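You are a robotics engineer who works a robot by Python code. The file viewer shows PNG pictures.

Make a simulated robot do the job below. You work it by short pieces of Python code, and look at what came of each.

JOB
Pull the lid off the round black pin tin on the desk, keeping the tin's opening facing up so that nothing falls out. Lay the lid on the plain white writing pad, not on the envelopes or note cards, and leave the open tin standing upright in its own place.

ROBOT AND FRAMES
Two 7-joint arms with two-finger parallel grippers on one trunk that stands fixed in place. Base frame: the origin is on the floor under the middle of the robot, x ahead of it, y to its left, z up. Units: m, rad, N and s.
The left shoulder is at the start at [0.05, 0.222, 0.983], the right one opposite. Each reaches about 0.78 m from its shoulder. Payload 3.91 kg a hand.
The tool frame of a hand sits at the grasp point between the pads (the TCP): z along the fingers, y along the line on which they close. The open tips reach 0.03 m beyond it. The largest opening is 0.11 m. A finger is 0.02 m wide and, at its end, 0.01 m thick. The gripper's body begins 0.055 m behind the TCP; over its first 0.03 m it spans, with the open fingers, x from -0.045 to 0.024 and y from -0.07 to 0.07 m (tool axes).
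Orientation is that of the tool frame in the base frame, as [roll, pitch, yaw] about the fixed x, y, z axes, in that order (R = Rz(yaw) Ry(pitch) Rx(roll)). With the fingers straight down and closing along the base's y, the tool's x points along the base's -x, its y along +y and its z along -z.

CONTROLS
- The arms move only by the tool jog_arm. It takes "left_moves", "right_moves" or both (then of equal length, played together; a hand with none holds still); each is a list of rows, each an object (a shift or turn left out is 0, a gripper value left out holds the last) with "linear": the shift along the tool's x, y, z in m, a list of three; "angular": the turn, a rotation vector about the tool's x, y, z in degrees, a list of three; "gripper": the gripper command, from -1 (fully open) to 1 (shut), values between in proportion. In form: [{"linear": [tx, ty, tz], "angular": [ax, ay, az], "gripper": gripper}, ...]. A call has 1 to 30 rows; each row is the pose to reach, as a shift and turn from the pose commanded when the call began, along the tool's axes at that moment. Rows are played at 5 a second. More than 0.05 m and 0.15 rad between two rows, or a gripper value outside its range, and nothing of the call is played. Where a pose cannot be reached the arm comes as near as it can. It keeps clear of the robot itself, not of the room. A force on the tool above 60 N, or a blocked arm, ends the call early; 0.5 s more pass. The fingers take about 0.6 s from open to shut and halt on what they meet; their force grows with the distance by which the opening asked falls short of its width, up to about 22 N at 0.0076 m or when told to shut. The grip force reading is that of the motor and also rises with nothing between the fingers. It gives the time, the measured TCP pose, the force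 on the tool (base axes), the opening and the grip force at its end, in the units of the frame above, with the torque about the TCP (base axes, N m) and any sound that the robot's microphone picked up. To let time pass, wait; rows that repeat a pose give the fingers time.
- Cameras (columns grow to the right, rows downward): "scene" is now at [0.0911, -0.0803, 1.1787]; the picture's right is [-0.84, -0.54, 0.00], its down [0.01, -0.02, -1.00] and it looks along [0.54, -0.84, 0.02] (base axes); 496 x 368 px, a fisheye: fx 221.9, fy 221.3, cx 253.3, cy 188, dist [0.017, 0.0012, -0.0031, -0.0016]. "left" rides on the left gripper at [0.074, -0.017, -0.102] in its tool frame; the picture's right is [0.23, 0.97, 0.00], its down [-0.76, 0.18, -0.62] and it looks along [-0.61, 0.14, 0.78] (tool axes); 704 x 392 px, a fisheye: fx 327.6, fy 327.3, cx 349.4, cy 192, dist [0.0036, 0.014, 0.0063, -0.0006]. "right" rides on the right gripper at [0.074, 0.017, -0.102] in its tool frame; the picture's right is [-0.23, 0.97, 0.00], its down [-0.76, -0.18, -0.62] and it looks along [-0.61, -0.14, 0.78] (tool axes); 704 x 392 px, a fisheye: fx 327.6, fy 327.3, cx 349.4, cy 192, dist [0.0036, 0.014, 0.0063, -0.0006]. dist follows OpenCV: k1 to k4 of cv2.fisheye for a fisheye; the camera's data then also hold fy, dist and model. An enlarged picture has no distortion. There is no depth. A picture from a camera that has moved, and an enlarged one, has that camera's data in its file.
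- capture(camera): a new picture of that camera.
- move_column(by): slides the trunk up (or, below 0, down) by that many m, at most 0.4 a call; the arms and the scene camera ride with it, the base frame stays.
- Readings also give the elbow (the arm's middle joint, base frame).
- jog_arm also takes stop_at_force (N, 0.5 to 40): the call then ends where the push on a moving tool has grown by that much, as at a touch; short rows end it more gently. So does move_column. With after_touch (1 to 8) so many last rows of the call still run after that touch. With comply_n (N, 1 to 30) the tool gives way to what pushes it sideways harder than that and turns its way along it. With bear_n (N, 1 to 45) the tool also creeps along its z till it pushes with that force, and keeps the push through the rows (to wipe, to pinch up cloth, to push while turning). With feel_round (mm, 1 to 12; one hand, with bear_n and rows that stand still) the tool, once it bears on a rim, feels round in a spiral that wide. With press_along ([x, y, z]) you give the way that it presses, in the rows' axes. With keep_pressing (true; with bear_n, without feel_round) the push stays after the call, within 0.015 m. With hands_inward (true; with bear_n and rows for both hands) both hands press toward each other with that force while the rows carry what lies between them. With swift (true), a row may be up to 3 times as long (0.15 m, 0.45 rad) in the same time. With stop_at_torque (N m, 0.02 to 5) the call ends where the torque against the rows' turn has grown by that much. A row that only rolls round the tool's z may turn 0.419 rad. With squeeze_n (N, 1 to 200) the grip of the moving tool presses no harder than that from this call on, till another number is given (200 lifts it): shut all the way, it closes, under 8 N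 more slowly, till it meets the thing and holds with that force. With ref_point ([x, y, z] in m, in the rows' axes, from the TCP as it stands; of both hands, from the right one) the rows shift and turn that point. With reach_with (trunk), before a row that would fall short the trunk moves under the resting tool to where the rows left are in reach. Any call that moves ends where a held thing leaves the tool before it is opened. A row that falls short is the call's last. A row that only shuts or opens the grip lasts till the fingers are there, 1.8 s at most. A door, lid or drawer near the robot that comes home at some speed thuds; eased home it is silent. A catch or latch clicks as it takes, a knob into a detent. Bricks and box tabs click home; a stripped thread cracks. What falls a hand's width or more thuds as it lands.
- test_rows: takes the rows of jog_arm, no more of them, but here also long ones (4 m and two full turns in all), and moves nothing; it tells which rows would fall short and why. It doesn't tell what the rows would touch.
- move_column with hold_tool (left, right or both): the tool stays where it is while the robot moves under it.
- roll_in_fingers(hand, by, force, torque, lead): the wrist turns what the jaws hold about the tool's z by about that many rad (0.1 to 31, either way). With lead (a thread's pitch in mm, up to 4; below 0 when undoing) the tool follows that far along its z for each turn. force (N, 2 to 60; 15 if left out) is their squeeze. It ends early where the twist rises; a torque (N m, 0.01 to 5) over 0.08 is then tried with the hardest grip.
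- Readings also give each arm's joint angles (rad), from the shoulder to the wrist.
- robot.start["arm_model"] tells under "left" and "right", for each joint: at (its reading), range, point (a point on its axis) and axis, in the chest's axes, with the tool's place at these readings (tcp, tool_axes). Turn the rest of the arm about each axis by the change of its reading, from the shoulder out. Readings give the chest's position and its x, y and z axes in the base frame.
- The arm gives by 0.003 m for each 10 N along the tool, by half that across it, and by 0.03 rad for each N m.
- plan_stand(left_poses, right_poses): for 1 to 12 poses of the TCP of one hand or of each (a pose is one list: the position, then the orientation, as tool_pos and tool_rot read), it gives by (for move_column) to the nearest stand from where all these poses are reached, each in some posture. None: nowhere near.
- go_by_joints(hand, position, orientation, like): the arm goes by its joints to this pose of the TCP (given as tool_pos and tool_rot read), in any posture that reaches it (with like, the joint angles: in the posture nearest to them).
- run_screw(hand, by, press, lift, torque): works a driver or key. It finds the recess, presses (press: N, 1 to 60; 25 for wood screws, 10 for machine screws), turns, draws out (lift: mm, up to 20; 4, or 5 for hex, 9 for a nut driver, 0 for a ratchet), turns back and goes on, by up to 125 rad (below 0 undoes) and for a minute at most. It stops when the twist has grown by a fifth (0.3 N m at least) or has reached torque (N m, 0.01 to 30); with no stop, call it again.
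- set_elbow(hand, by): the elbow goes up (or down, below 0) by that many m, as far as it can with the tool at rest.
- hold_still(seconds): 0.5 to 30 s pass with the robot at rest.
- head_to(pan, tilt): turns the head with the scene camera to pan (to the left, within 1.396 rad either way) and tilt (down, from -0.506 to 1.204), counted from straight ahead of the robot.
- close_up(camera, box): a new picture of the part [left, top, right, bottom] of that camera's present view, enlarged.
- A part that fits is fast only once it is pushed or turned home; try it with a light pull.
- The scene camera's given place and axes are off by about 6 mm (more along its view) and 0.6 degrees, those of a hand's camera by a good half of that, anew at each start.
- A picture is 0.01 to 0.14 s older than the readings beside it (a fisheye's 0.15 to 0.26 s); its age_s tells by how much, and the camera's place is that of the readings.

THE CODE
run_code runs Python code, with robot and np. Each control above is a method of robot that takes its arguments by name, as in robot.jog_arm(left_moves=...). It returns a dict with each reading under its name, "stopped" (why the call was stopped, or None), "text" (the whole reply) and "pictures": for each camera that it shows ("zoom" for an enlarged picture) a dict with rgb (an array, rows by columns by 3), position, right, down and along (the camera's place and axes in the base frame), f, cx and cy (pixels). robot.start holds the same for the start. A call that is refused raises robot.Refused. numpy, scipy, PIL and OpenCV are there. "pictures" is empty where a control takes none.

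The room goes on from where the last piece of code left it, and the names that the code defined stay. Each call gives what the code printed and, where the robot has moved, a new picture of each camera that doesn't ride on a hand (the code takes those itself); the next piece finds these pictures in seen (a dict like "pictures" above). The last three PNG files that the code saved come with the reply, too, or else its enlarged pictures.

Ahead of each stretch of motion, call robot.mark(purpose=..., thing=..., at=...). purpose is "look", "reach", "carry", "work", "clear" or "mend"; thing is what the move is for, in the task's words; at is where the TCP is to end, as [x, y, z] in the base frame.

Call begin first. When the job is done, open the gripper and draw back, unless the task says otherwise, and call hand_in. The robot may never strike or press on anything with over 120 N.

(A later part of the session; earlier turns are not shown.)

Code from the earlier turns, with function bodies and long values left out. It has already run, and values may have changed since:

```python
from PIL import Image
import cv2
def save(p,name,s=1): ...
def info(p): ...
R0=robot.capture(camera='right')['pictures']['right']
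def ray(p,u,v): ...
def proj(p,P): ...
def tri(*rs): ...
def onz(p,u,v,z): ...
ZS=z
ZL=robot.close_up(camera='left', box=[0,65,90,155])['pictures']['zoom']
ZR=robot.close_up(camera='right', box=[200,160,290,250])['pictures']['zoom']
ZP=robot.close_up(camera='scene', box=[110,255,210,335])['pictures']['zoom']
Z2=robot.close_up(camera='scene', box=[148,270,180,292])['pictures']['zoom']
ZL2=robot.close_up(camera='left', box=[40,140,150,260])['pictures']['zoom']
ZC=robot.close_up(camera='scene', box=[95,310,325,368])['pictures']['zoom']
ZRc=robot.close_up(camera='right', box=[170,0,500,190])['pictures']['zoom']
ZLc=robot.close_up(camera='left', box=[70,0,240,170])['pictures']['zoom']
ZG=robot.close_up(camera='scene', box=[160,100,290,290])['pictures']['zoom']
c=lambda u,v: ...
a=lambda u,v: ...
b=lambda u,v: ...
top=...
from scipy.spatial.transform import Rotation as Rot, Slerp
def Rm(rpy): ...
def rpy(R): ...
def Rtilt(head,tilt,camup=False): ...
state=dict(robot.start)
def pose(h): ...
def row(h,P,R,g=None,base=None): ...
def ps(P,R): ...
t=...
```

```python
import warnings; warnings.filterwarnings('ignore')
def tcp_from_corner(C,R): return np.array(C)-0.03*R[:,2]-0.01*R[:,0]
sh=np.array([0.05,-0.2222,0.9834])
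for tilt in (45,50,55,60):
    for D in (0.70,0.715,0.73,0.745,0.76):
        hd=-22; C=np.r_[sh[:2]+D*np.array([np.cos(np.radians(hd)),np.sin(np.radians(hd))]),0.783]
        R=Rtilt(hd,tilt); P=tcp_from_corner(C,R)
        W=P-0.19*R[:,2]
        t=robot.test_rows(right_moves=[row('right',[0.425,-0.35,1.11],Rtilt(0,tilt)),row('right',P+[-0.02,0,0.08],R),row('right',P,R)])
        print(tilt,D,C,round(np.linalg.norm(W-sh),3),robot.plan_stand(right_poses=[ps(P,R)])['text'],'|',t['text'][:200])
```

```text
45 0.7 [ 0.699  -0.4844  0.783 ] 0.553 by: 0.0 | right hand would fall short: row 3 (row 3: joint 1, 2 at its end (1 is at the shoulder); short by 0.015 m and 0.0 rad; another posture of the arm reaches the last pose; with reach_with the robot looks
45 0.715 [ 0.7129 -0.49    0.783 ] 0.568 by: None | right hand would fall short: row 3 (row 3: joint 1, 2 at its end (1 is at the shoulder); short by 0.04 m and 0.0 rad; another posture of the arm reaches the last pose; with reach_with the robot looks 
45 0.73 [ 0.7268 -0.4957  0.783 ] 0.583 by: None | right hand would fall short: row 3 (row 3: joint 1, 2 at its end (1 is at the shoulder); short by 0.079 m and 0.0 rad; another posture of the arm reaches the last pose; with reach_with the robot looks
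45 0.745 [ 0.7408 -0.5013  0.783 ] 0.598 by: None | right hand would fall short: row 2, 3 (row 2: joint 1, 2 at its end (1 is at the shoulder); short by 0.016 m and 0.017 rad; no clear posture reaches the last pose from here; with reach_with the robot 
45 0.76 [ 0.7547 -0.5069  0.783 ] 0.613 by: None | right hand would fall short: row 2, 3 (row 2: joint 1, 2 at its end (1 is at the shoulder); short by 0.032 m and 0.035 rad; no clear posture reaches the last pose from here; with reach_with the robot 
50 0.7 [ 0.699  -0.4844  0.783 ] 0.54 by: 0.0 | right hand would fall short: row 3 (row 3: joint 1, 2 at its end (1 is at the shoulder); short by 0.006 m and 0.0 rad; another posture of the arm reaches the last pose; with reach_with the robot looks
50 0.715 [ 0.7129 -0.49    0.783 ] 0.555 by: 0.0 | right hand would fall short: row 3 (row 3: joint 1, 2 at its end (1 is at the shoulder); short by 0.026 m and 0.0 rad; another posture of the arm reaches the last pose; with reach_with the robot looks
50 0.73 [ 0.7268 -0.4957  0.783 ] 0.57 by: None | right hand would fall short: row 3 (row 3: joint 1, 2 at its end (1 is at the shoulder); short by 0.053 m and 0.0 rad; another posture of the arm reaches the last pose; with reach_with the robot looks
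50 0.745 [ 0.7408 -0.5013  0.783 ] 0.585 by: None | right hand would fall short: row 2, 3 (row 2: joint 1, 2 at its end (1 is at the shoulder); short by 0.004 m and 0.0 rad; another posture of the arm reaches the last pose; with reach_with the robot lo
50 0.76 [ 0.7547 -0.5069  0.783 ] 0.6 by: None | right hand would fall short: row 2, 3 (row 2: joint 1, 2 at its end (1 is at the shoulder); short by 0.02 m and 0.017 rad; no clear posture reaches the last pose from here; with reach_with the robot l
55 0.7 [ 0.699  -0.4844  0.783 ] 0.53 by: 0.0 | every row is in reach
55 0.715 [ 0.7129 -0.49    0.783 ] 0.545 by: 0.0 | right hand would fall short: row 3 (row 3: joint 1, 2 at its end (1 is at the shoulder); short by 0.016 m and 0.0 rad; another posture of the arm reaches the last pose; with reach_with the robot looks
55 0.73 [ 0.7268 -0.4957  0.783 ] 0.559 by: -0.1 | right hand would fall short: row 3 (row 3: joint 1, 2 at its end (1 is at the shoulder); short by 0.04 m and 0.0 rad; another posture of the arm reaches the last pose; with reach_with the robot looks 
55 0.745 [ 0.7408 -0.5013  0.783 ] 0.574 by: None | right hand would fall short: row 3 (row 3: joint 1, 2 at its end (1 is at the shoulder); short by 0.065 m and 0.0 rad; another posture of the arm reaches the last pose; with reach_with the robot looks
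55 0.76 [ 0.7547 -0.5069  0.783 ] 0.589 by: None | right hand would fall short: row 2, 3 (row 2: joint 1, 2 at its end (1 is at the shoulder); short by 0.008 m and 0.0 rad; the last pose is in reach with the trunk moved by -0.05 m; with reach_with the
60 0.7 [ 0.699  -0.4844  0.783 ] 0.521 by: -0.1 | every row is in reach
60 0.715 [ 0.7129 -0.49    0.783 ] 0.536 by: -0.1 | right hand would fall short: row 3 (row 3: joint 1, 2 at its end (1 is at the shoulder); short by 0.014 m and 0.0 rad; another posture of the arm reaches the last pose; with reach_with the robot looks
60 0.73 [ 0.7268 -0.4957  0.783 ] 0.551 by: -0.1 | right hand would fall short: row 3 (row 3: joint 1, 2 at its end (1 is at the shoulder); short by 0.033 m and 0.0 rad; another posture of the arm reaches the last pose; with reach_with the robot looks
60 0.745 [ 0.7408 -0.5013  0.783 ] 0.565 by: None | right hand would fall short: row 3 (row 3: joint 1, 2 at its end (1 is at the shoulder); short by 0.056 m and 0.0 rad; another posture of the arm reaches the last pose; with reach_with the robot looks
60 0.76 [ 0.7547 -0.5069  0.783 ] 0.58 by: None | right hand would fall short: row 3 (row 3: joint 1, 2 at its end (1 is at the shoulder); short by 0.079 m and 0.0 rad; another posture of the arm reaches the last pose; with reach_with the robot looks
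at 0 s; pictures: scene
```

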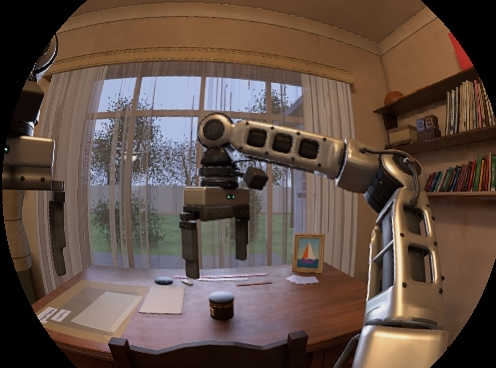

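```python
from scipy.optimize import least_squares
AM=robot.start['arm_model']
def fk(h,q,chest=None):
    m=AM[h]; ch=np.array(state['chest position'] if chest is None else chest)
    R=np.eye(3);t=np.zeros(3);pts=[]
    for i in range(7):
        p=np.array(m['point'][i]);ax=np.array(m['axis'][i]);ax=ax/np.linalg.norm(ax)
        pts.append(R@p+t+ch)
        Ri=Rot.from_rotvec(ax*(q[i]-m['at'][i])).as_matrix()
        t=R@(p-Ri@p)+t;R=R@Ri
    return R@np.array(m['tcp'])+t+ch,R@np.array(m['tool_axes']).T,np.array(pts)
print(fk('right',state['right_joint angles'])[:2])
def ik(h,P,R,q0,elbow_z=None,chest=None,w=1e-3):
    lo,hi=np.array(AM[h]['range']).T
    def f(q):
        p,r,pts=fk(h,q,chest)
        e=[*(p-P),*(0.3*Rot.from_matrix(r@R.T).as_rotvec()),*(w*(q-q0))]
        if elbow_z is not None: e.append(0.1*(pts[3][2]-elbow_z))
        return e
    s=least_squares(f,np.clip(q0,lo+1e-3,hi-1e-3),bounds=(lo,hi))
    p,r,pts=fk(h,s.x,chest)
    return s.x,np.linalg.norm(p-P),pts
rng=np.random.default_rng(0)
poses=dict(pre=([0.45,-0.57,0.92],Rtilt(0,50)),grasp=([0.507,-0.57,0.865],Rtilt(0,50)),mid=([0.425,-0.35,1.07],Rtilt(0,50)),pad=([0.71,-0.484,0.81],Rtilt(-21,50)))
lo,hi=np.array(AM['right']['range']).T
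for n,(P,R) in poses.items():
    for ez in (1.0,1.08):
        sols=[]
        for k in range(14):
            q,e,pts=ik('right',np.array(P),R,rng.uniform(lo,hi),ez,w=1e-5)
            if e<1e-3 and not any(np.abs(q-s).max()<0.1 for s in sols):
                sols.append(q); print(n,ez,np.round(q,2),'elbow',np.round(pts[3],3))
pre=[row('right',[0.45,-0.57,0.92],Rtilt(0,50)),row('right',[0.507,-0.57,0.865],Rtilt(0,50)),row('right',[0.50,-0.55,1.0],Rtilt(0,50)),row('right',[0.425,-0.35,1.07],Rtilt(0,50)),row('right',[0.425,-0.35,1.11],Rtilt(0,50))]
for D in (0.70,0.715,0.73,0.745):
    hd=-22; C=np.r_[sh[:2]+D*np.array([np.cos(np.radians(hd)),np.sin(np.radians(hd))]),0.783]
    R=Rtilt(hd,50); P=tcp_from_corner(C,R)
    print(D,robot.test_rows(right_moves=pre+[row('right',P+[-0.02,0,0.08],R),row('right',P,R)])['text'])
```

```text
(array([ 0.3233, -0.3352,  1.0874]), array([[-1.    , -0.0008,  0.0003],
       [-0.0008,  1.    ,  0.0005],
       [-0.0003,  0.0005, -1.    ]]))
pre 1.0 [ 1.62  0.15  1.42  1.61 -0.74 -1.82 -1.59] elbow [ 0.341 -0.287  1.   ]
pre 1.0 [-1.15  1.42  1.41  1.61 -1.51  0.96  3.  ] elbow [ 0.03  -0.52   0.971]
pre 1.0 [ 1.29  1.73 -1.14  1.61  1.73 -0.85 -0.14] elbow [ 0.023 -0.519  1.   ]
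pre 1.08 [1.91 0.14 1.67 1.61 2.09 1.58 1.36] elbow [ 0.326 -0.285  1.08 ]
pre 1.08 [-1.15  1.42  1.41  1.61  1.62 -0.96 -0.13] elbow [ 0.03  -0.52   0.971]
pre 1.08 [ 0.42  1.94 -0.59  1.61 -0.99  0.56  2.83] elbow [ 0.026 -0.504  1.08 ]
grasp 1.0 [-0.38  1.64  0.33  1.44  1.77 -0.66 -0.18] elbow [ 0.078 -0.519  1.   ]
grasp 1.0 [-0.38  1.64  0.32  1.44 -1.37  0.66  2.96] elbow [ 0.078 -0.519  1.   ]
grasp 1.0 [ 1.63  0.13  1.62  1.44 -0.76 -1.54 -1.61] elbow [ 0.342 -0.282  1.   ]
grasp 1.0 [ 2.54  1.53 -2.57  1.44  1.74 -0.68 -0.17] elbow [ 0.077 -0.519  0.993]
grasp 1.0 [-0.4   2.18 -0.33  1.44 -2.86 -0.32 -1.26] elbow [ 0.131 -0.47   1.129]
grasp 1.0 [ 2.54  1.53 -2.57  1.44 -1.4   0.68  2.97] elbow [ 0.077 -0.519  0.993]
grasp 1.0 [1.63 0.13 1.62 1.44 2.38 1.54 1.53] elbow [ 0.342 -0.282  1.   ]
grasp 1.08 [-0.26  1.94 -0.16  1.44 -0.73  0.38  2.64] elbow [ 0.097 -0.501  1.08 ]
grasp 1.08 [1.94 0.2  1.94 1.44 2.05 1.29 1.34] elbow [ 0.322 -0.299  1.08 ]
grasp 1.08 [ 1.94  0.2   1.94  1.44 -1.09 -1.29 -1.8 ] elbow [ 0.322 -0.3    1.08 ]
grasp 1.08 [-0.26  1.94 -0.16  1.44  2.41 -0.38 -0.5 ] elbow [ 0.097 -0.501  1.08 ]
mid 1.0 [ 1.6   1.33 -0.77  2.06  1.4  -1.62  0.65] elbow [ 0.134 -0.509  1.   ]
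mid 1.0 [ 2.94 -0.4   2.28  2.06 -1.8  -0.95 -1.42] elbow [ 0.119 -0.12   1.255]
mid 1.0 [-1.15  1.75  1.92  2.06  1.46 -1.52  0.66] elbow [ 0.114 -0.512  1.019]
mid 1.0 [-1.15  1.75  1.92  2.06 -1.69  1.52 -2.48] elbow [ 0.114 -0.512  1.019]
mid 1.08 [ 2.97  1.34 -2.3   2.06  1.57 -1.32  0.68] elbow [ 0.078 -0.509  1.061]
mid 1.08 [ 0.05  1.86  0.57  2.06  1.62 -1.24  0.67] elbow [ 0.063 -0.504  1.08 ]
mid 1.08 [ 2.97  1.34 -2.3   2.06 -1.57  1.32 -2.46] elbow [ 0.078 -0.509  1.061]
mid 1.08 [ 0.05  1.86  0.57  2.06 -1.52  1.24 -2.47] elbow [ 0.063 -0.504  1.08 ]
pad 1.0 [1.66 0.11 2.15 0.67 1.54 0.5  2.49] elbow [ 0.344 -0.271  1.   ]
pad 1.0 [ 1.69  0.65 -2.23  0.67  1.64 -0.49  0.6 ] elbow [ 0.297 -0.39   1.   ]
pad 1.0 [ 1.69  0.65 -2.23  0.67 -1.5   0.49 -2.54] elbow [ 0.297 -0.39   1.   ]
pad 1.0 [ 1.66  0.11  2.15  0.67 -1.6  -0.5  -0.65] elbow [ 0.344 -0.271  1.   ]
pad 1.08 [ 1.77  0.21  2.57  0.68 -2.12 -0.35 -0.56] elbow [ 0.337 -0.294  1.026]
pad 1.08 [ 1.77  0.58 -2.57  0.68 -1.18  0.39 -2.58] elbow [ 0.303 -0.377  1.018]
pad 1.08 [1.78 0.21 2.57 0.68 1.02 0.35 2.58] elbow [ 0.337 -0.294  1.026]
pad 1.08 [ 1.77  0.58 -2.57  0.68  1.96 -0.39  0.56] elbow [ 0.303 -0.377  1.018]
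0.7 every row is in reach
0.715 every row is in reach
0.73 every row is in reach
0.745 every row is in reach
at 0 s; pictures: scene
```

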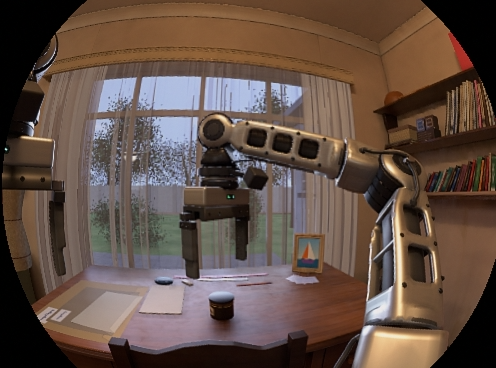

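```python
def ease(n,acc=0.3):
    t=np.linspace(0,1,2001); v=np.minimum(1,np.minimum(t,1-t)/acc); v=0.5-0.5*np.cos(np.pi*v)+0.08
    s=np.cumsum(v); s=(s-s[0])/(s[-1]-s[0]); return np.interp(np.arange(1,n+1)/n,t,s)
def bez(ctrl,s):
    c=[np.array(x,float) for x in ctrl]
    while len(c)>1: c=[(1-s)*c[i]+s*c[i+1] for i in range(len(c)-1)]
    return c[0]
def path(h,ctrl,R1,n,g=None,rs=(0,1),acc=0.3):
    """Bezier from the present pose through control points; turn spread over the share rs of the way."""
    p0,R0_=pose(h); C=[p0]+list(ctrl)
    u=np.linspace(0,1,400); pts=np.array([bez(C,x) for x in u]); L=np.r_[0,np.cumsum(np.linalg.norm(np.diff(pts,axis=0),axis=1))]+u*1e-9
    rv=Rot.from_matrix(R0_.T@R1).as_rotvec(); rows=[];out=[]
    for s in ease(n,acc):
        P=bez(C,np.interp(s*L[-1],L,u)); k=np.clip((s-rs[0])/(rs[1]-rs[0]),0,1)
        R=R0_@Rot.from_rotvec(rv*k).as_matrix()
        gg=None if g is None else (g(s) if callable(g) else g)
        rows.append(row(h,P,R,gg)); out.append(P)
    lin=np.array([[0,0,0]]+[r['linear'] for r in rows]); an=np.radians([[0,0,0]]+[r['angular'] for r in rows])
    print(h,'rows',n,'max step',round(np.linalg.norm(np.diff(lin,axis=0),axis=1).max(),4),round(np.linalg.norm(np.diff(an,axis=0),axis=1).max(),3))
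    return rows
def do(r):
    state.update({k:v for k,v in r.items() if k not in('pictures',)}); print(r['text']); return r
RR=Rtilt(0,50); RL=Rtilt(-90,90,True)
Ppre=np.array([0.455,-0.572,0.915])
rr=path('right',[[0.37,-0.50,1.07],[0.41,-0.572,0.99],Ppre],RR,21,rs=(0,0.95))
lr=path('left',[[0.42,-0.08,1.10],[0.44,-0.22,1.01]],RL,21)
t=robot.test_rows(right_moves=rr,left_moves=lr); print(t['text'])
if t['text'].startswith('every'):
    robot.mark(purpose='reach',thing='lid of the pin tin',at=[float(x) for x in Ppre])
    r=do(robot.jog_arm(right_moves=rr,left_moves=lr))
    R1=robot.capture(camera='right')['pictures']['right']; L1=robot.capture(camera='left')['pictures']['left']
    save(R1,'R1.png',1.5); save(L1,'L1.png',1.5); print(info(R1)); print(info(L1))
```

```text
right rows 21 max step 0.0229 0.06
left rows 21 max step 0.0164 0.138
every row is in reach
time: 4.6
left_tool_pos: [0.4399, -0.2206, 1.0102]
left_tool_rot: [-1.201, -1.57, 2.769]
left_force: [-0.4, 0.5, 0.7]
left_ft_torque: [-0.02, 0.01, 0.0]
left_width: 0.1102
left_finger_force: 0.0
left_joint angles: [1.524, 0.124, -1.415, 1.445, -0.555, 0.295, -1.063]
left_elbow: [0.3497, 0.2386, 0.9665]
right_tool_pos: [0.4554, -0.5718, 0.9145]
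right_tool_rot: [3.14, 0.874, 3.141]
right_force: [0.3, -0.2, -0.1]
right_ft_torque: [-0.02, -0.05, 0.01]
right_width: 0.1099
right_finger_force: 0.1
right_joint angles: [0.852, 1.761, -0.808, 1.588, 1.833, -0.756, -0.176]
right_elbow: [0.0269, -0.5194, 1.022]
left joints allow a turn about the tool's z of: [2.269, -5.411]
right joints allow a turn about the tool's z of: [3.84, -2.793]
trunk travel left (down, up): [-0.225, 0.257]
chest position: [-0.0011, 0.0, 0.9817]
chest axes: [[1.0, 0.0, -0.0001], [0.0, 1.0, 0.0001], [0.0001, -0.0001, 1.0]]
head pan, tilt: [-1.004, -0.023]
{'position': array([ 0.3292, -0.555 ,  0.9227]), 'right': array([0.146 , 0.9736, 0.1754]), 'down': array([ 0.0136, -0.1792,  0.9837]), 'along': array([ 0.9892, -0.1412, -0.0395]), 'f': 327.6, 'cx': 349.4, 'cy': 192.0, 'fy': 327.3, 'dist': array([ 0.0036,  0.014 ,  0.0063, -0.0006]), 'model': 'fisheye', 'age_s': 0.203}
{'position': array([ 0.457 , -0.1205,  1.0825]), 'right': array([-0.9742,  0.0014,  0.2254]), 'down': array([-0.1755,  0.6228, -0.7624]), 'along': array([-0.1415, -0.7824, -0.6066]), 'f': 327.6, 'cx': 349.4, 'cy': 192.0, 'fy': 327.3, 'dist': array([ 0.0036,  0.014 ,  0.0063, -0.0006]), 'model': 'fisheye', 'age_s': 0.211}
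at 5 s; pictures: scene, R1.png, L1.png
```

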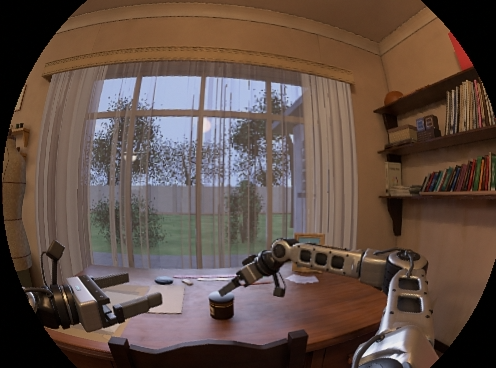

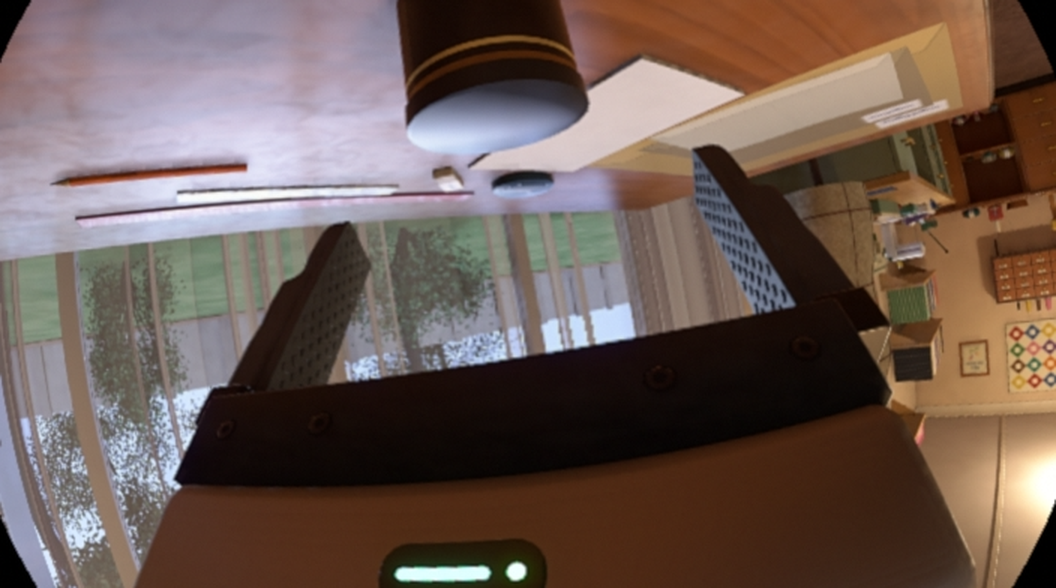

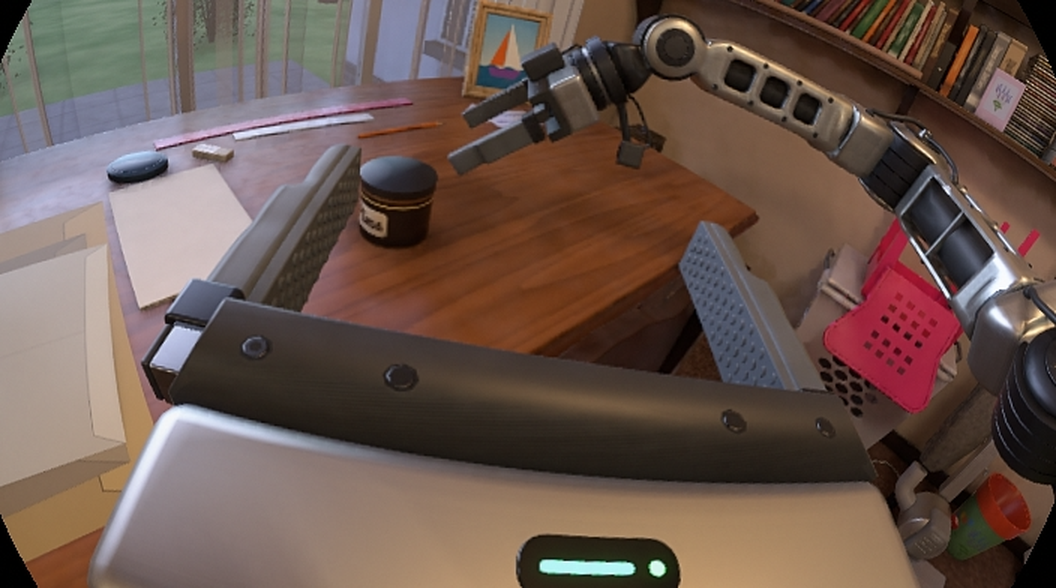

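```python
ZR1=robot.close_up(camera='right', box=[255,0,405,120])['pictures']['zoom']; save(ZR1,'a.png',1.5); print(info(ZR1))
ZL1=robot.close_up(camera='left', box=[230,55,345,170])['pictures']['zoom']; save(ZL1,'b.png',1.5); print(info(ZL1))
ZS1=robot.close_up(camera='scene', box=[195,260,265,325])['pictures']['zoom']; save(ZS1,'c.png',2); print(info(ZS1))
pose1={h:pose(h) for h in('left','right')}
```

```text
{'position': array([ 0.3292, -0.555 ,  0.9227]), 'right': array([0.146 , 0.9736, 0.1754]), 'down': array([ 0.0136, -0.1792,  0.9837]), 'along': array([ 0.9892, -0.1412, -0.0395]), 'f': 1330.9, 'cx': 446.4, 'cy': 955.4, 'age_s': 0.203}
{'position': array([ 0.457 , -0.1205,  1.0825]), 'right': array([-0.9742,  0.0014,  0.2254]), 'down': array([-0.1755,  0.6228, -0.7624]), 'along': array([-0.1415, -0.7824, -0.6066]), 'f': 1766.5, 'cx': 722.1, 'cy': 823.0, 'age_s': 0.211}
{'position': array([ 0.0912, -0.0804,  1.1769]), 'right': array([-0.8438, -0.5367,  0.    ]), 'down': array([ 0.0124, -0.0195, -0.9997]), 'along': array([ 0.5365, -0.8436,  0.0231]), 'f': 1276.5, 'cx': 405.7, 'cy': -430.7, 'age_s': 0.182}
at 5 s; pictures: a.png, b.png, c.png
```

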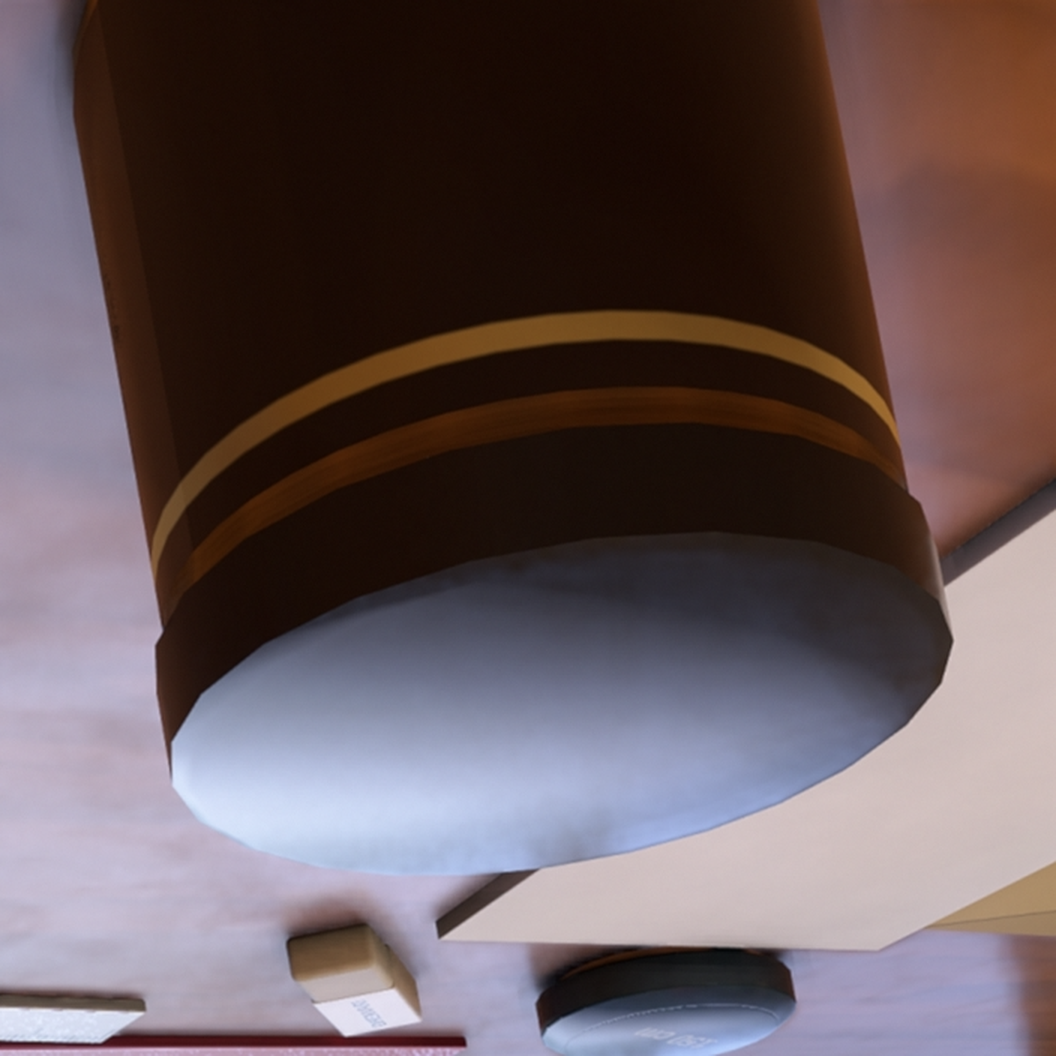

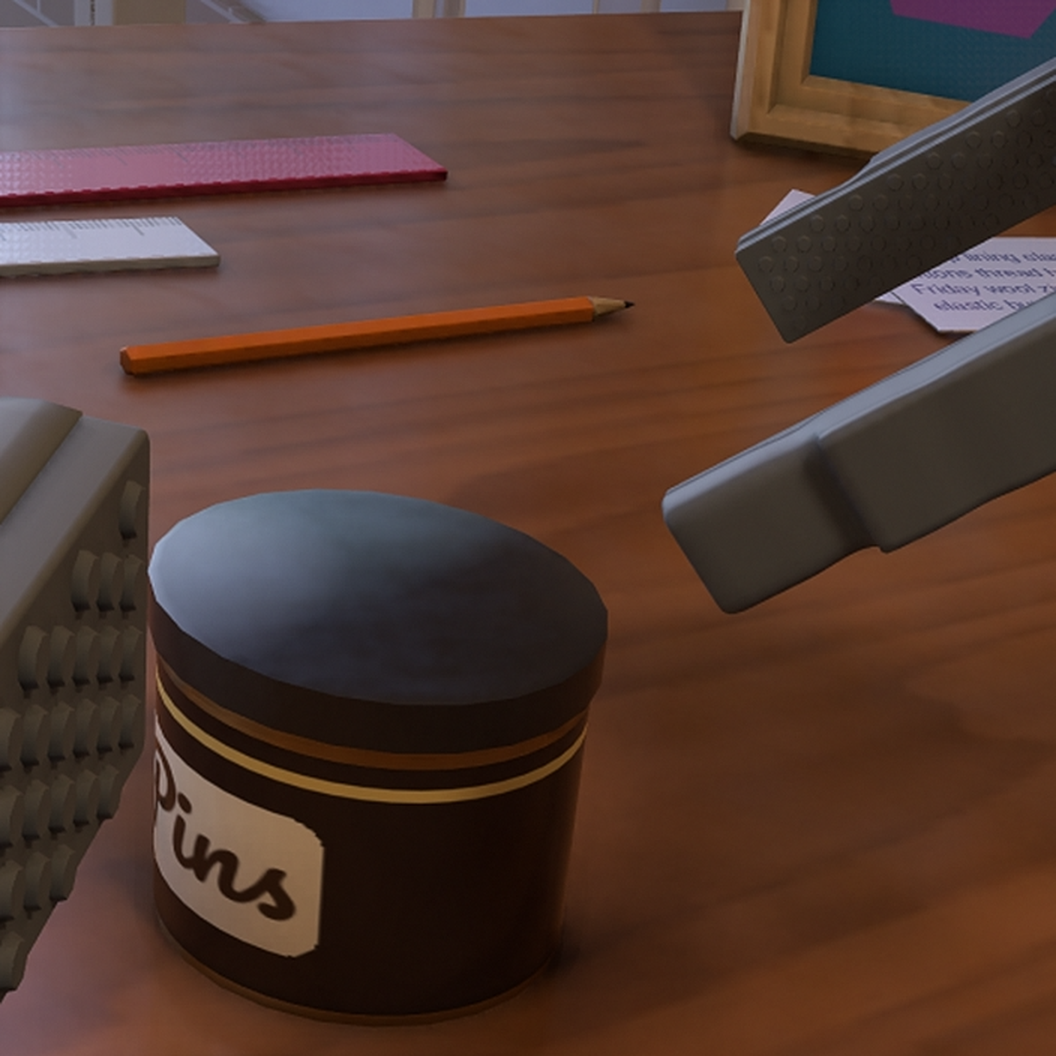

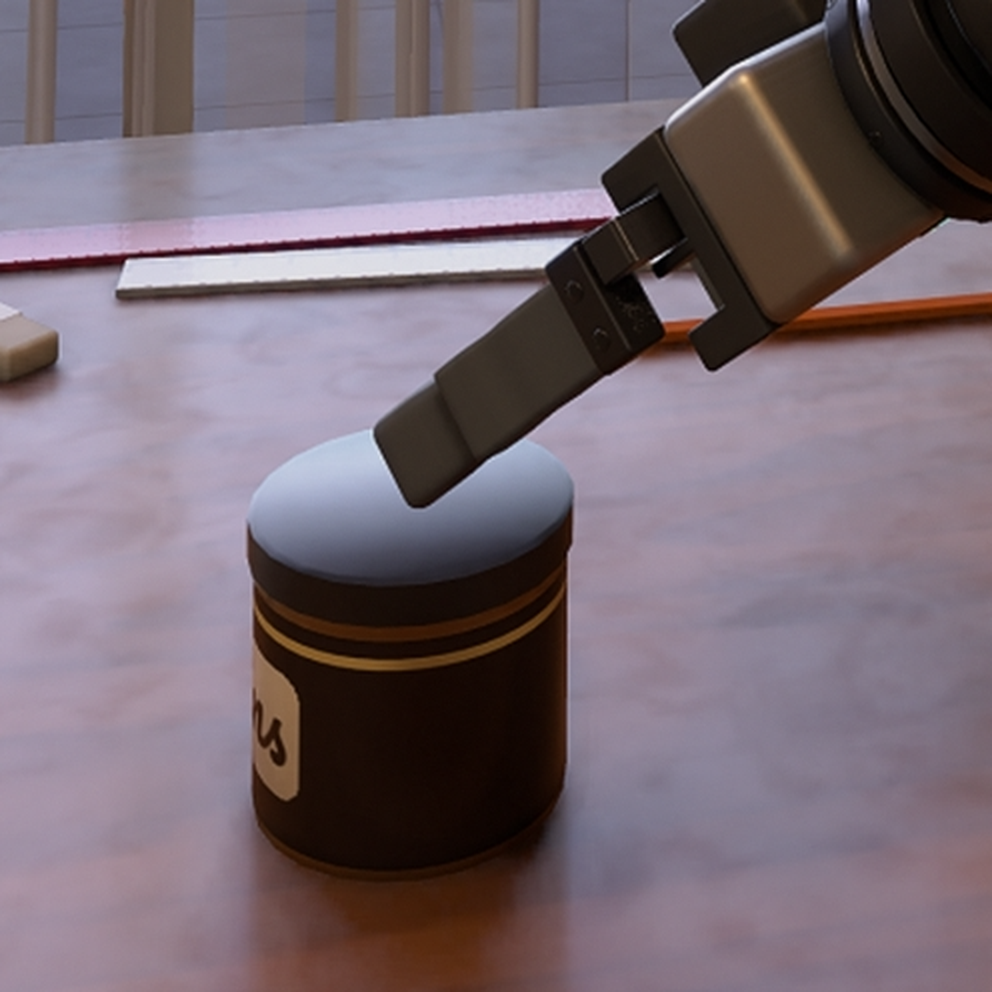

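```python
ZRf=robot.close_up(camera='right', box=[400,20,520,140])['pictures']['zoom']; save(ZRf,'a.png',1.5)
ZRg=robot.close_up(camera='right', box=[150,100,270,220])['pictures']['zoom']; save(ZRg,'b.png',1.5)
ZLp=robot.close_up(camera='left', box=[60,85,190,215])['pictures']['zoom']; save(ZLp,'c.png',1.5)
p,R=pose('right')
for sy in (1,-1):
  for sx in (1,-1):
    P=p+R@np.array([0.01*sx,0.055*sy,0.03]); print(sx,sy,proj(ZRf if sy>0 else ZRg,P)*1.5,proj(ZL1,P)*1.5,proj(ZS1,P)*2)
```

```text
1 1 [[488.5524 778.9617]] [[715.9843 607.3836]] [[418.3898 503.3519]]
-1 1 [[ 488.2713 1054.9112]] [[648.3886 501.5146]] [[375.1202 418.4766]]
1 -1 [[799.828  497.5261]] [[776.4383 358.8215]] [[702.4365 319.7253]]
-1 -1 [[922.235  728.3945]] [[721.8001 265.634 ]] [[662.1082 248.6828]]
at 5 s; pictures: a.png, b.png, c.png
```

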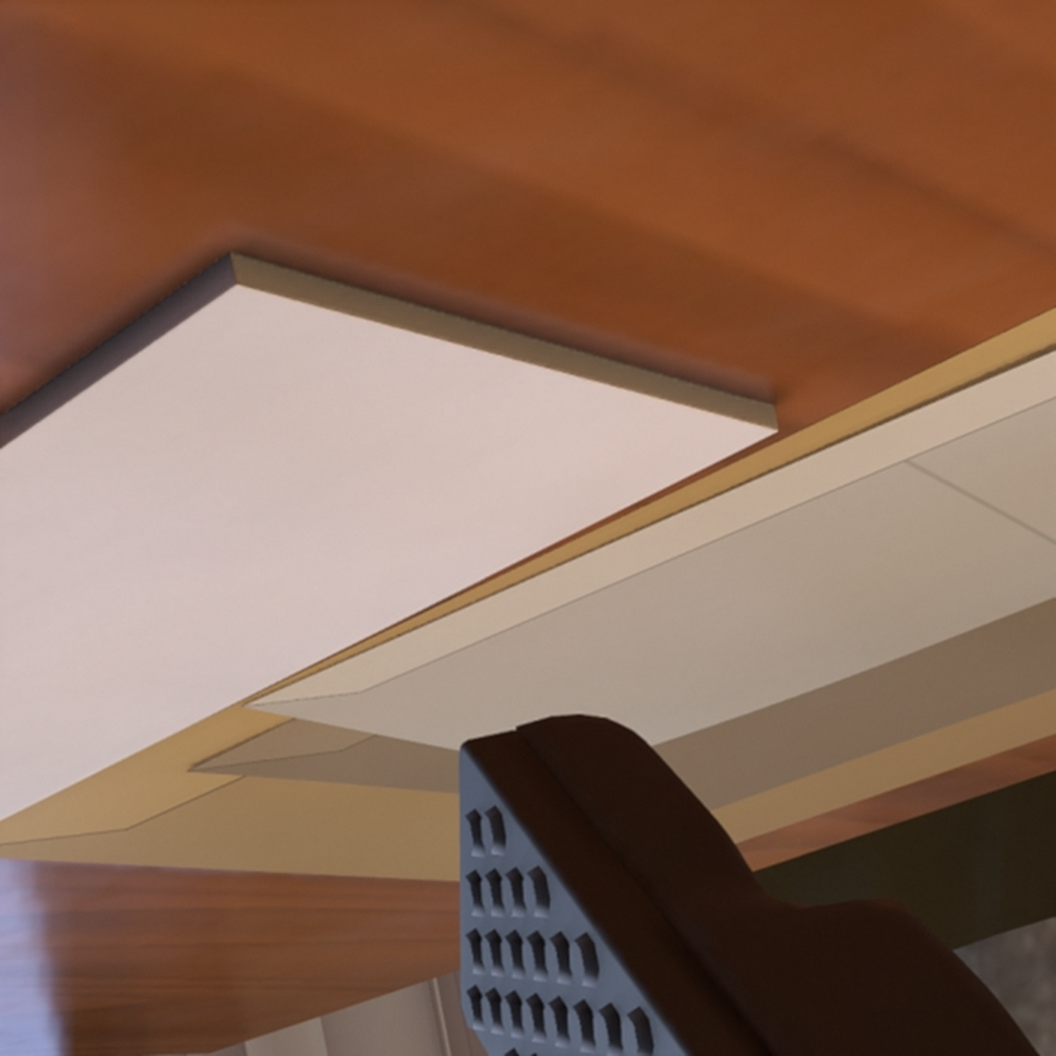

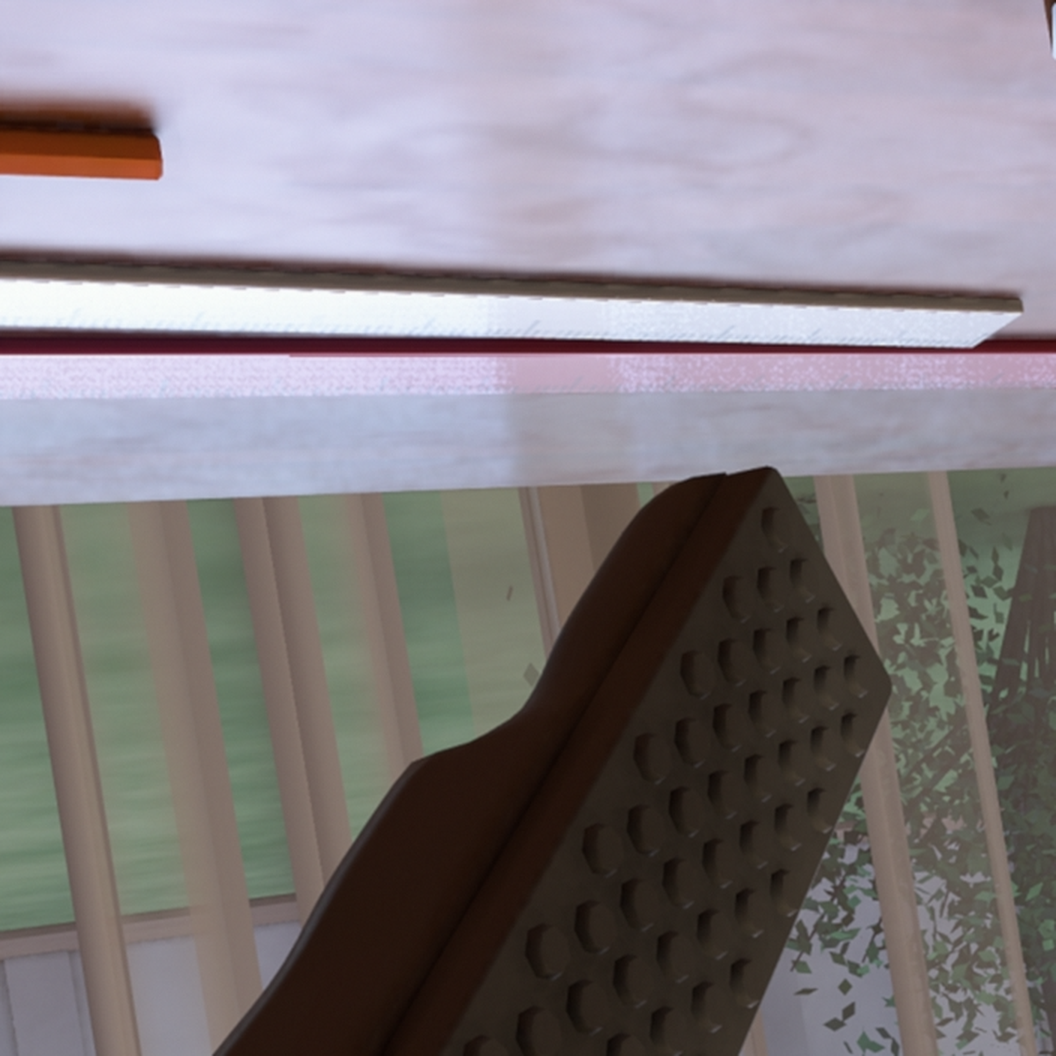

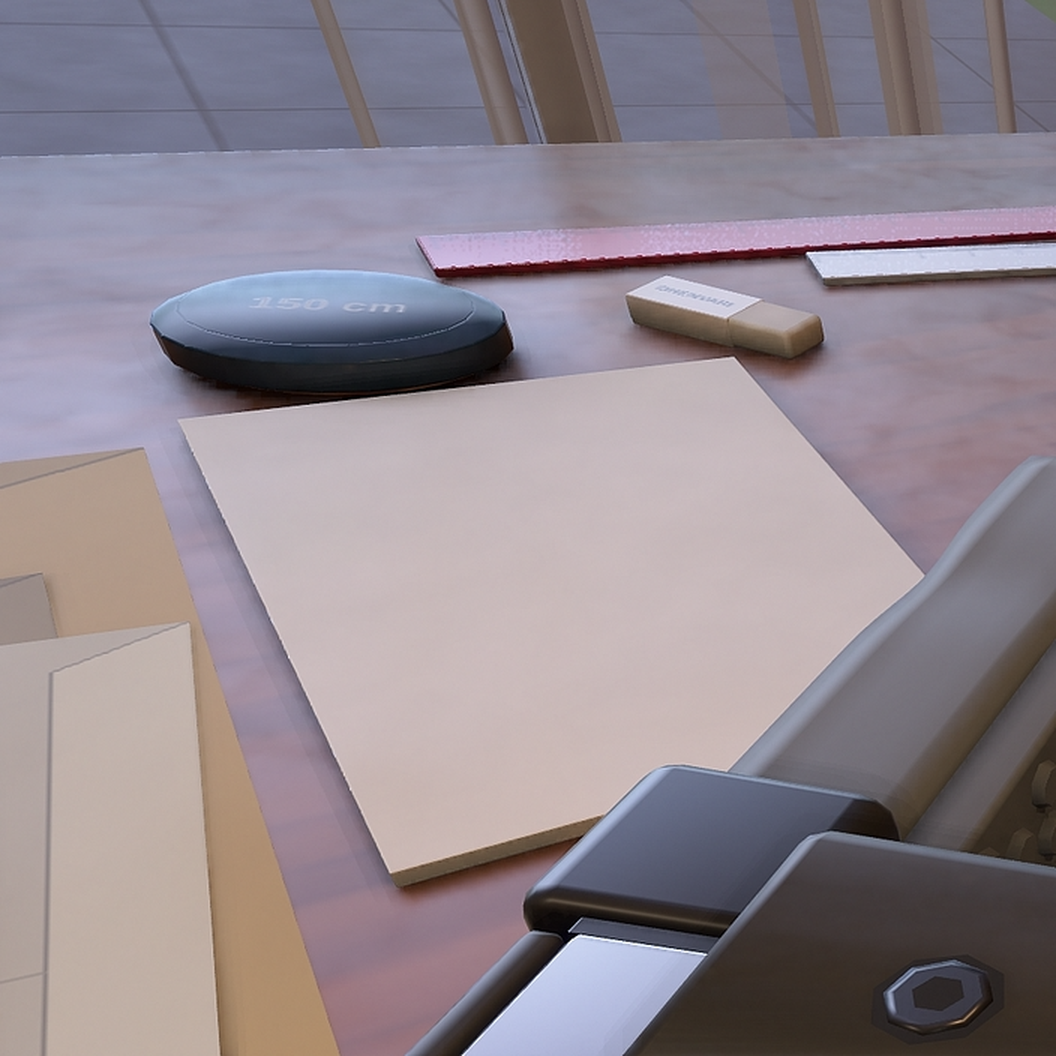

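```python
def corr(p,e):
    B=np.c_[p['right'],p['down'],p['along']]; U,_,Vt=np.linalg.svd(B); B=U@Vt
    B2=B@Rot.from_rotvec(e[:3]).as_matrix(); q=dict(p)
    q.update(right=B2[:,0],down=B2[:,1],along=B2[:,2],position=np.array(p['position'])+B@e[3:]); return q
V=dict(ZS=(ZS,'s',1.5),ZP=(ZP,'s',2),ZC=(ZC,'s',2),ZS1=(ZS1,'s',2),Z2=(Z2,'s',1.5),ZG=(ZG,'s',2),
       ZL=(ZL,'l',1),ZL2=(ZL2,'l',1.3),ZLc=(ZLc,'l',1.5),ZL1=(ZL1,'l',1.5),ZLp=(ZLp,'l',1.5),L1=(L1,'l',1.5),
       ZR=(ZR,'r',1),ZRc=(ZRc,'r',1.5),ZR1=(ZR1,'r',1.5),ZRf=(ZRf,'r',1.5),ZRg=(ZRg,'r',1.5),R0=(R0,'r',1.5),R1=(R1,'r',1.5))
pts=dict(
 nr=[('ZP',751,543),('ZL2',537,198),('ZRc',474,937),('ZRf',238,284)],
 nl=[('ZP',383,592),('ZRf',778,431),('ZLp',392,874)],
 fl=[('Z2',187,454),('ZR1',880,950),('ZLp',179,420)],
 fr=[('Z2',702,404),('ZL2',252,459),('ZR1',440,939),('ZLp',734,357)],
 wrul=[('ZS',135,99),('ZS1',117,291),('ZRg',1022,311),('ZLp',823,279),('ZL2',53,435)],
 wrul2=[('ZS',629,76),('ZL1',219,255),('R1',178,194)],
 ptip=[('ZL1',635,304),('R1',51,184),('R0',162,329),('ZG',751,918)],
 env=[('ZP',446,440),('ZRf',245,706),('ZLp',189,623)],
 post1=[('ZC',857,389),('ZRc',176,172)], post2=[('ZC',908,380),('ZRc',52,88)],
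 railL=[('ZC',267,481),('ZRc',900,744),('ZLc',850,796)],
 )
fing=[((1,1),'ZRf',462,744),((-1,1),'ZRf',464,1024),((1,-1),'ZRg',774,466),((-1,-1),'ZRg',893,686),((1,-1),'ZL1',787,346),((-1,-1),'ZL1',735,254),((-1,1),'ZL1',663,491)]
circ=dict(
 top=[('ZR1',[(172,742),(202,694),(270,641),(360,597),(480,560),(600,537),(716,531),(820,542),(898,567),(941,602),(953,641),(942,683),(908,724),(840,771),(780,803),(680,838),(560,866),(440,875),(340,869),(260,850),(201,821),(173,786)]),
      ('ZL1',[(148,570),(157,543),(184,519),(230,499),(290,490),(360,491),(430,502),(495,522),(550,549),(590,582),(607,612),(604,646),(577,675),(530,695),(470,705),(400,705),(330,695),(265,676),(205,646),(165,610)]),
      ('ZS',top),
      ('ZL',[(193,338),(208,319),(250,316),(300,330),(360,367),(410,412),(436,452),(436,477),(421,490),(385,492),(340,482),(290,458),(240,420),(205,373)])],
 skirt=[('ZR1',[(156,645),(183,594),(245,538),(335,489),(450,448),(570,426),(690,423),(800,437),(875,467),(920,502)]),
        ('ZL1',[(205,697),(265,726),(330,745),(400,754),(470,753),(530,740),(575,717),(599,690)]),
        ('ZS1',[(260,584),(320,617),(385,627),(450,621),(520,594),(565,556)])],
 gold=[('ZR1',[(160,540),(200,461),(300,390),(400,346),(500,320),(620,310),(740,322),(830,355),(880,399)]),
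       ('ZL1',[(200,740),(270,780),(340,798),(410,803),(480,798),(540,779),(575,752)]),
       ('ZS1',[(280,646),(330,666),(385,672),(450,665),(510,643),(550,616)])],
 base=[('ZL1',[(170,952),(220,990),(290,1014),(370,1024),(450,1019),(510,997),(548,968)]),('ZS1',[(275,847),(330,873),(390,882),(450,876),(510,854),(548,822)])])
names=list(pts)
def uv(v,u,w): s=V[v][2]; return (u+0.5)/s-0.5,(w+0.5)/s-0.5
x0=np.r_[np.zeros(18),[0.522,-0.572,0.85,0.04,0.84,0.83,0.039,0.775,0.039],[0.01,0.055,0.03],np.concatenate([tri(*[ray(V[v][0],*uv(v,u,w)) for v,u,w in pts[n]])[0] for n in names])]
th=np.linspace(0,2*np.pi,1441)
def res(x,verbose=False):
    E=dict(s=x[0:6],l=x[6:12],r=x[12:18]); C={k:corr(v[0],E[v[1]]) for k,v in V.items()}
    cx,cy,zt,rl,zs,zg,rb,zb,rbb=x[18:27]; fx,fy,fz=x[27:30]; out=[]
    for k,(sr,st) in dict(s=(0.008,0.005),l=(0.0045,0.0025),r=(0.0045,0.0025)).items(): out+=list(E[k][:3]/sr)+list(E[k][3:]/st)
    out+=[(fx-0.01)/0.0005,(fy-0.055)/0.0005,(fz-0.03)/0.001]
    for i,n in enumerate(names):
        P=x[30+3*i:33+3*i]
        for v,u,w in pts[n]:
            o,d=ray(C[v],*uv(v,u,w)); e=(P-o)-d*((P-o)@d); sg=0.0005+0.0012*np.linalg.norm(P-o); out+=list(e/sg)
            if verbose: print(n,v,np.round(e*1000,1),P)
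    p,R=pose1['right']
    for (sx,sy),v,u,w in fing:
        P=p+R@np.array([fx*sx,fy*sy,fz]); o,d=ray(C[v],*uv(v,u,w)); e=(P-o)-d*((P-o)@d); out+=list(e/(0.0003 if v[1]=='R' else 0.0008))
        if verbose: print('fing',v,np.round(e*1000,1))
    for n,(zc,rc) in dict(top=(zt,rl),skirt=(zs,rl),gold=(zg,rb),base=(zb,rbb)).items():
        for v,l in circ[n]:
            es=[]
            for u,w in l:
                o,d=ray(C[v],*uv(v,u,w)); P=o+d*(zc-o[2])/d[2]; rv=P[:2]-[cx,cy]; nr=rv/np.linalg.norm(rv); tg=np.array([-nr[1],nr[0],0]); m=np.cross(tg,d); m/=np.linalg.norm(m)
                es.append((np.linalg.norm(rv)-rc)*abs(m[:2]@nr))
            out+=list(np.array(es)/(0.0008 if v=='ZR1' else 0.002))
            if verbose: print(n,v,np.round(np.array(es)*1000,1))
    return np.array(out)
s=least_squares(res,x0,x_scale=0.01); res(s.x,True); X=s.x
cov=np.linalg.inv(s.jac.T@s.jac); sd=np.sqrt(np.diag(cov))
print('cams',X[:18].reshape(3,6)); print('cx,cy,zt,rl,zs,zg,rb,zb,rbb',X[18:27],sd[18:27]); print(X[27:30], s.cost)
E=dict(scene=X[0:6],left=X[6:12],right=X[12:18])
```

```text
nr ZP [ 0.2  0.9 -0.6] [ 0.6396 -0.4902  0.773 ]
nr ZL2 [-0.1 -0.4  0.3] [ 0.6396 -0.4902  0.773 ]
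nr ZRc [ 0.7 -1.6  1.3] [ 0.6396 -0.4902  0.773 ]
nr ZRf [-0.4  0.7 -0.6] [ 0.6396 -0.4902  0.773 ]
nl ZP [ 0.1  0.4 -0.1] [ 0.744  -0.384   0.7724]
nl ZRf [-0.2  0.2 -0.4] [ 0.744  -0.384   0.7724]
nl ZLp [ 0.2 -0.4  0.5] [ 0.744  -0.384   0.7724]
fl Z2 [ 0.1 -0.   0.2] [ 0.9208 -0.5529  0.7716]
fl ZR1 [-0.1  0.2 -0.4] [ 0.9208 -0.5529  0.7716]
fl ZLp [ 0.1 -0.2  0.4] [ 0.9208 -0.5529  0.7716]
fr Z2 [-0.2 -0.5  0.4] [ 0.8173 -0.6608  0.7721]
fr ZL2 [ 0.3  0.4 -0.2] [ 0.8173 -0.6608  0.7721]
fr ZR1 [-0.1  0.1 -0.2] [ 0.8173 -0.6608  0.7721]
fr ZLp [ 0.  -0.1  0.3] [ 0.8173 -0.6608  0.7721]
wrul ZS [-0.5 -0.  -0.9] [ 0.8276 -0.7447  0.7699]
wrul ZS1 [-0.2 -0.4  0.3] [ 0.8276 -0.7447  0.7699]
wrul ZRg [-0.   0.3 -0.5] [ 0.8276 -0.7447  0.7699]
wrul ZLp [-0.5 -0.4  0.2] [ 0.8276 -0.7447  0.7699]
wrul ZL2 [1.4 0.2 1.4] [ 0.8276 -0.7447  0.7699]
wrul2 ZS [-0.7 -0.6  0.2] [ 0.6453 -0.8996  0.7708]
wrul2 ZL1 [0.2 0.  0. ] [ 0.6453 -0.8996  0.7708]
wrul2 R1 [ 0.2  0.2 -0.1] [ 0.6453 -0.8996  0.7708]
ptip ZL1 [-0.8  0.1 -0.4] [ 0.5268 -0.9281  0.7733]
ptip R1 [ 1.2  0.8 -0.4] [ 0.5268 -0.9281  0.7733]
ptip R0 [-1.8 -2.   1.6] [ 0.5268 -0.9281  0.7733]
ptip ZG [ 0.4  0.5 -0.7] [ 0.5268 -0.9281  0.7733]
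env ZP [-0.1 -0.4  0.2] [ 0.852  -0.4649  0.7675]
env ZRf [-0.2  0.3 -0.5] [ 0.852  -0.4649  0.7675]
env ZLp [ 0.2 -0.1  0.4] [ 0.852  -0.4649  0.7675]
post1 ZC [-0.3 -0.2  0.1] [ 0.2227 -0.4278  0.8922]
post1 ZRc [ 0.2  0.1 -0.1] [ 0.2227 -0.4278  0.8922]
post2 ZC [-0.1 -0.1  0. ] [ 0.1993 -0.4507  0.8927]
post2 ZRc [ 0.1  0.  -0. ] [ 0.1993 -0.4507  0.8927]
railL ZC [-0.6  0.5 -1. ] [ 0.4805 -0.2232  0.8641]
railL ZRc [0.7 0.3 0.6] [ 0.4805 -0.2232  0.8641]
railL ZLc [-0.2 -0.8  0.2] [ 0.4805 -0.2232  0.8641]
fing ZRf [ 0.  -0.1  0.1]
fing ZRf [-0.1 -0.  -0.4]
fing ZRg [0. 0. 0.]
fing ZRg [0.1 0.1 0.6]
fing ZL1 [-0.  -0.1  0.2]
fing ZL1 [ 0.1 -0.   0.1]
fing ZL1 [ 0.3  0.1 -0.1]
top ZR1 [ 0.1 -0.1 -0.2 -0.2 -0.2 -0.1 -0.  -0.   0.1  0.1 -0.  -0.  -0.1 -0.3
 -0.  -0.1  0.2  0.1 -0.  -0.1  0.1  0.1]
top ZL1 [ 0.3  0.2  0.1  0.2  0.1 -0.  -0.1 -0.2 -0.2 -0.1 -0.1 -0.1 -0.1 -0.1
 -0.1 -0.   0.   0.1  0.  -0. ]
top ZS [-0.3 -0.1  0.3  0.  -0.1 -0.1  0.1  0.1  0.3  0.2  0.2  0.1  0.1 -0.1]
top ZL [ 0.3  0.5  0.5  0.9 -0.3 -0.4  0.2  0.2 -0.2 -0.9  0.1  0.4  0.1 -0.7]
skirt ZR1 [ 0.1  0.   0.  -0.   0.1  0.1 -0.1 -0.  -0.1  0.1]
skirt ZL1 [ 0.1  0.   0.1 -0.  -0.  -0.2 -0.3 -0.1]
skirt ZS1 [-0.3 -0.2  0.2  0.3 -0.2 -0.1]
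gold ZR1 [-0.2 -0.  -0.3 -0.1 -0.  -0.1 -0.1  0.   0.1]
gold ZL1 [-0.1  0.4  0.2 -0.2 -0.2 -0.1  0.1]
gold ZS1 [0.7 0.5 0.5 0.5 0.3 0.8]
base ZL1 [ 0.5  0.4 -0.3 -0.7 -0.6 -0.8 -0.3]
base ZS1 [-0.4 -0.4  0.1  0.6  1.   0.8]
cams [[ 0.0032 -0.0083 -0.0055 -0.0001  0.0006 -0.0069]
 [-0.004   0.0009 -0.0064 -0.0014  0.0005 -0.0023]
 [-0.001  -0.0052 -0.0013  0.0027  0.0024 -0.0015]]
cx,cy,zt,rl,zs,zg,rb,zb,rbb [ 0.5368 -0.5813  0.8415  0.0417  0.8316  0.82    0.0395  0.77    0.0405] [0.0007 0.0003 0.0005 0.0003 0.0006 0.0008 0.0008 0.0023 0.0024]
[0.0098 0.0556 0.0301] 21.459286195992913
at 5 s; pictures: none, as the robot has not moved
```

```python
TIN=np.array([0.5368,-0.5813]); 
Pg=tcp_from_corner([0.5373,-0.5813,0.8315],RR); print(Pg)
rr=path('right',[[0.485,-0.5813,0.895],Pg],RR,9)
robot.mark(purpose='reach',thing='lid of the pin tin',at=[float(x) for x in Pg])
r=do(robot.jog_arm(right_moves=rr))
def zoom(cam,box,name,s=1.5,draw=None):
    p=robot.close_up(camera=cam,box=box)['pictures']['zoom']; p=corr(p,E[cam])
    im=cv2.resize(p['rgb'],None,fx=s,fy=s,interpolation=cv2.INTER_CUBIC).copy()
    if draw is not None:
        for u,v in proj(p,draw): cv2.circle(im,(int(round((u+0.5)*s-0.5)),int(round((v+0.5)*s-0.5))),2,(0,255,0),-1)
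    Image.fromarray(im).save(name); return p
def ring(c,zz,r,n=36): t=np.linspace(0,2*np.pi,n,endpoint=False); return np.c_[c[0]+r*np.cos(t),c[1]+r*np.sin(t),np.full(n,zz)]
D=np.r_[ring(TIN,0.8415,0.0417),ring(TIN,0.8316,0.0417)]
A=zoom('right',[200,0,520,230],'a.png',draw=D); B=zoom('left',[230,70,320,170],'b.png',draw=D)
```

```text
[ 0.5207 -0.5813  0.8584]
right rows 9 max step 0.0134 0.0
time: 6.8
left_tool_pos: [0.44, -0.2205, 1.0103]
left_tool_rot: [-1.682, -1.569, -3.031]
left_force: [0.4, -1.0, 0.4]
left_ft_torque: [-0.01, 0.0, -0.01]
left_width: 0.1102
left_finger_force: 0.0
left_joint angles: [1.524, 0.124, -1.415, 1.445, -0.555, 0.297, -1.065]
left_elbow: [0.3463, 0.2419, 0.9692]
right_tool_pos: [0.5222, -0.5802, 0.858]
right_tool_rot: [3.138, 0.874, 3.141]
right_force: [-0.5, 0.4, 0.0]
right_ft_torque: [0.0, -0.03, -0.02]
right_width: 0.1099
right_finger_force: 0.1
right_joint angles: [0.852, 1.454, -0.757, 1.333, 1.646, -0.789, -0.223]
right_elbow: [0.0938, -0.5141, 0.9601]
right joints allow a turn about the tool's z of: [3.142, -2.793]
trunk travel left (down, up): [-0.225, 0.257]
chest position: [-0.001, 0.0, 0.9817]
chest axes: [[1.0, 0.0, -0.0001], [0.0, 1.0, 0.0], [0.0001, 0.0, 1.0]]
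head pan, tilt: [-1.004, -0.023]
at 7 s; pictures: scene, a.png, b.png
```

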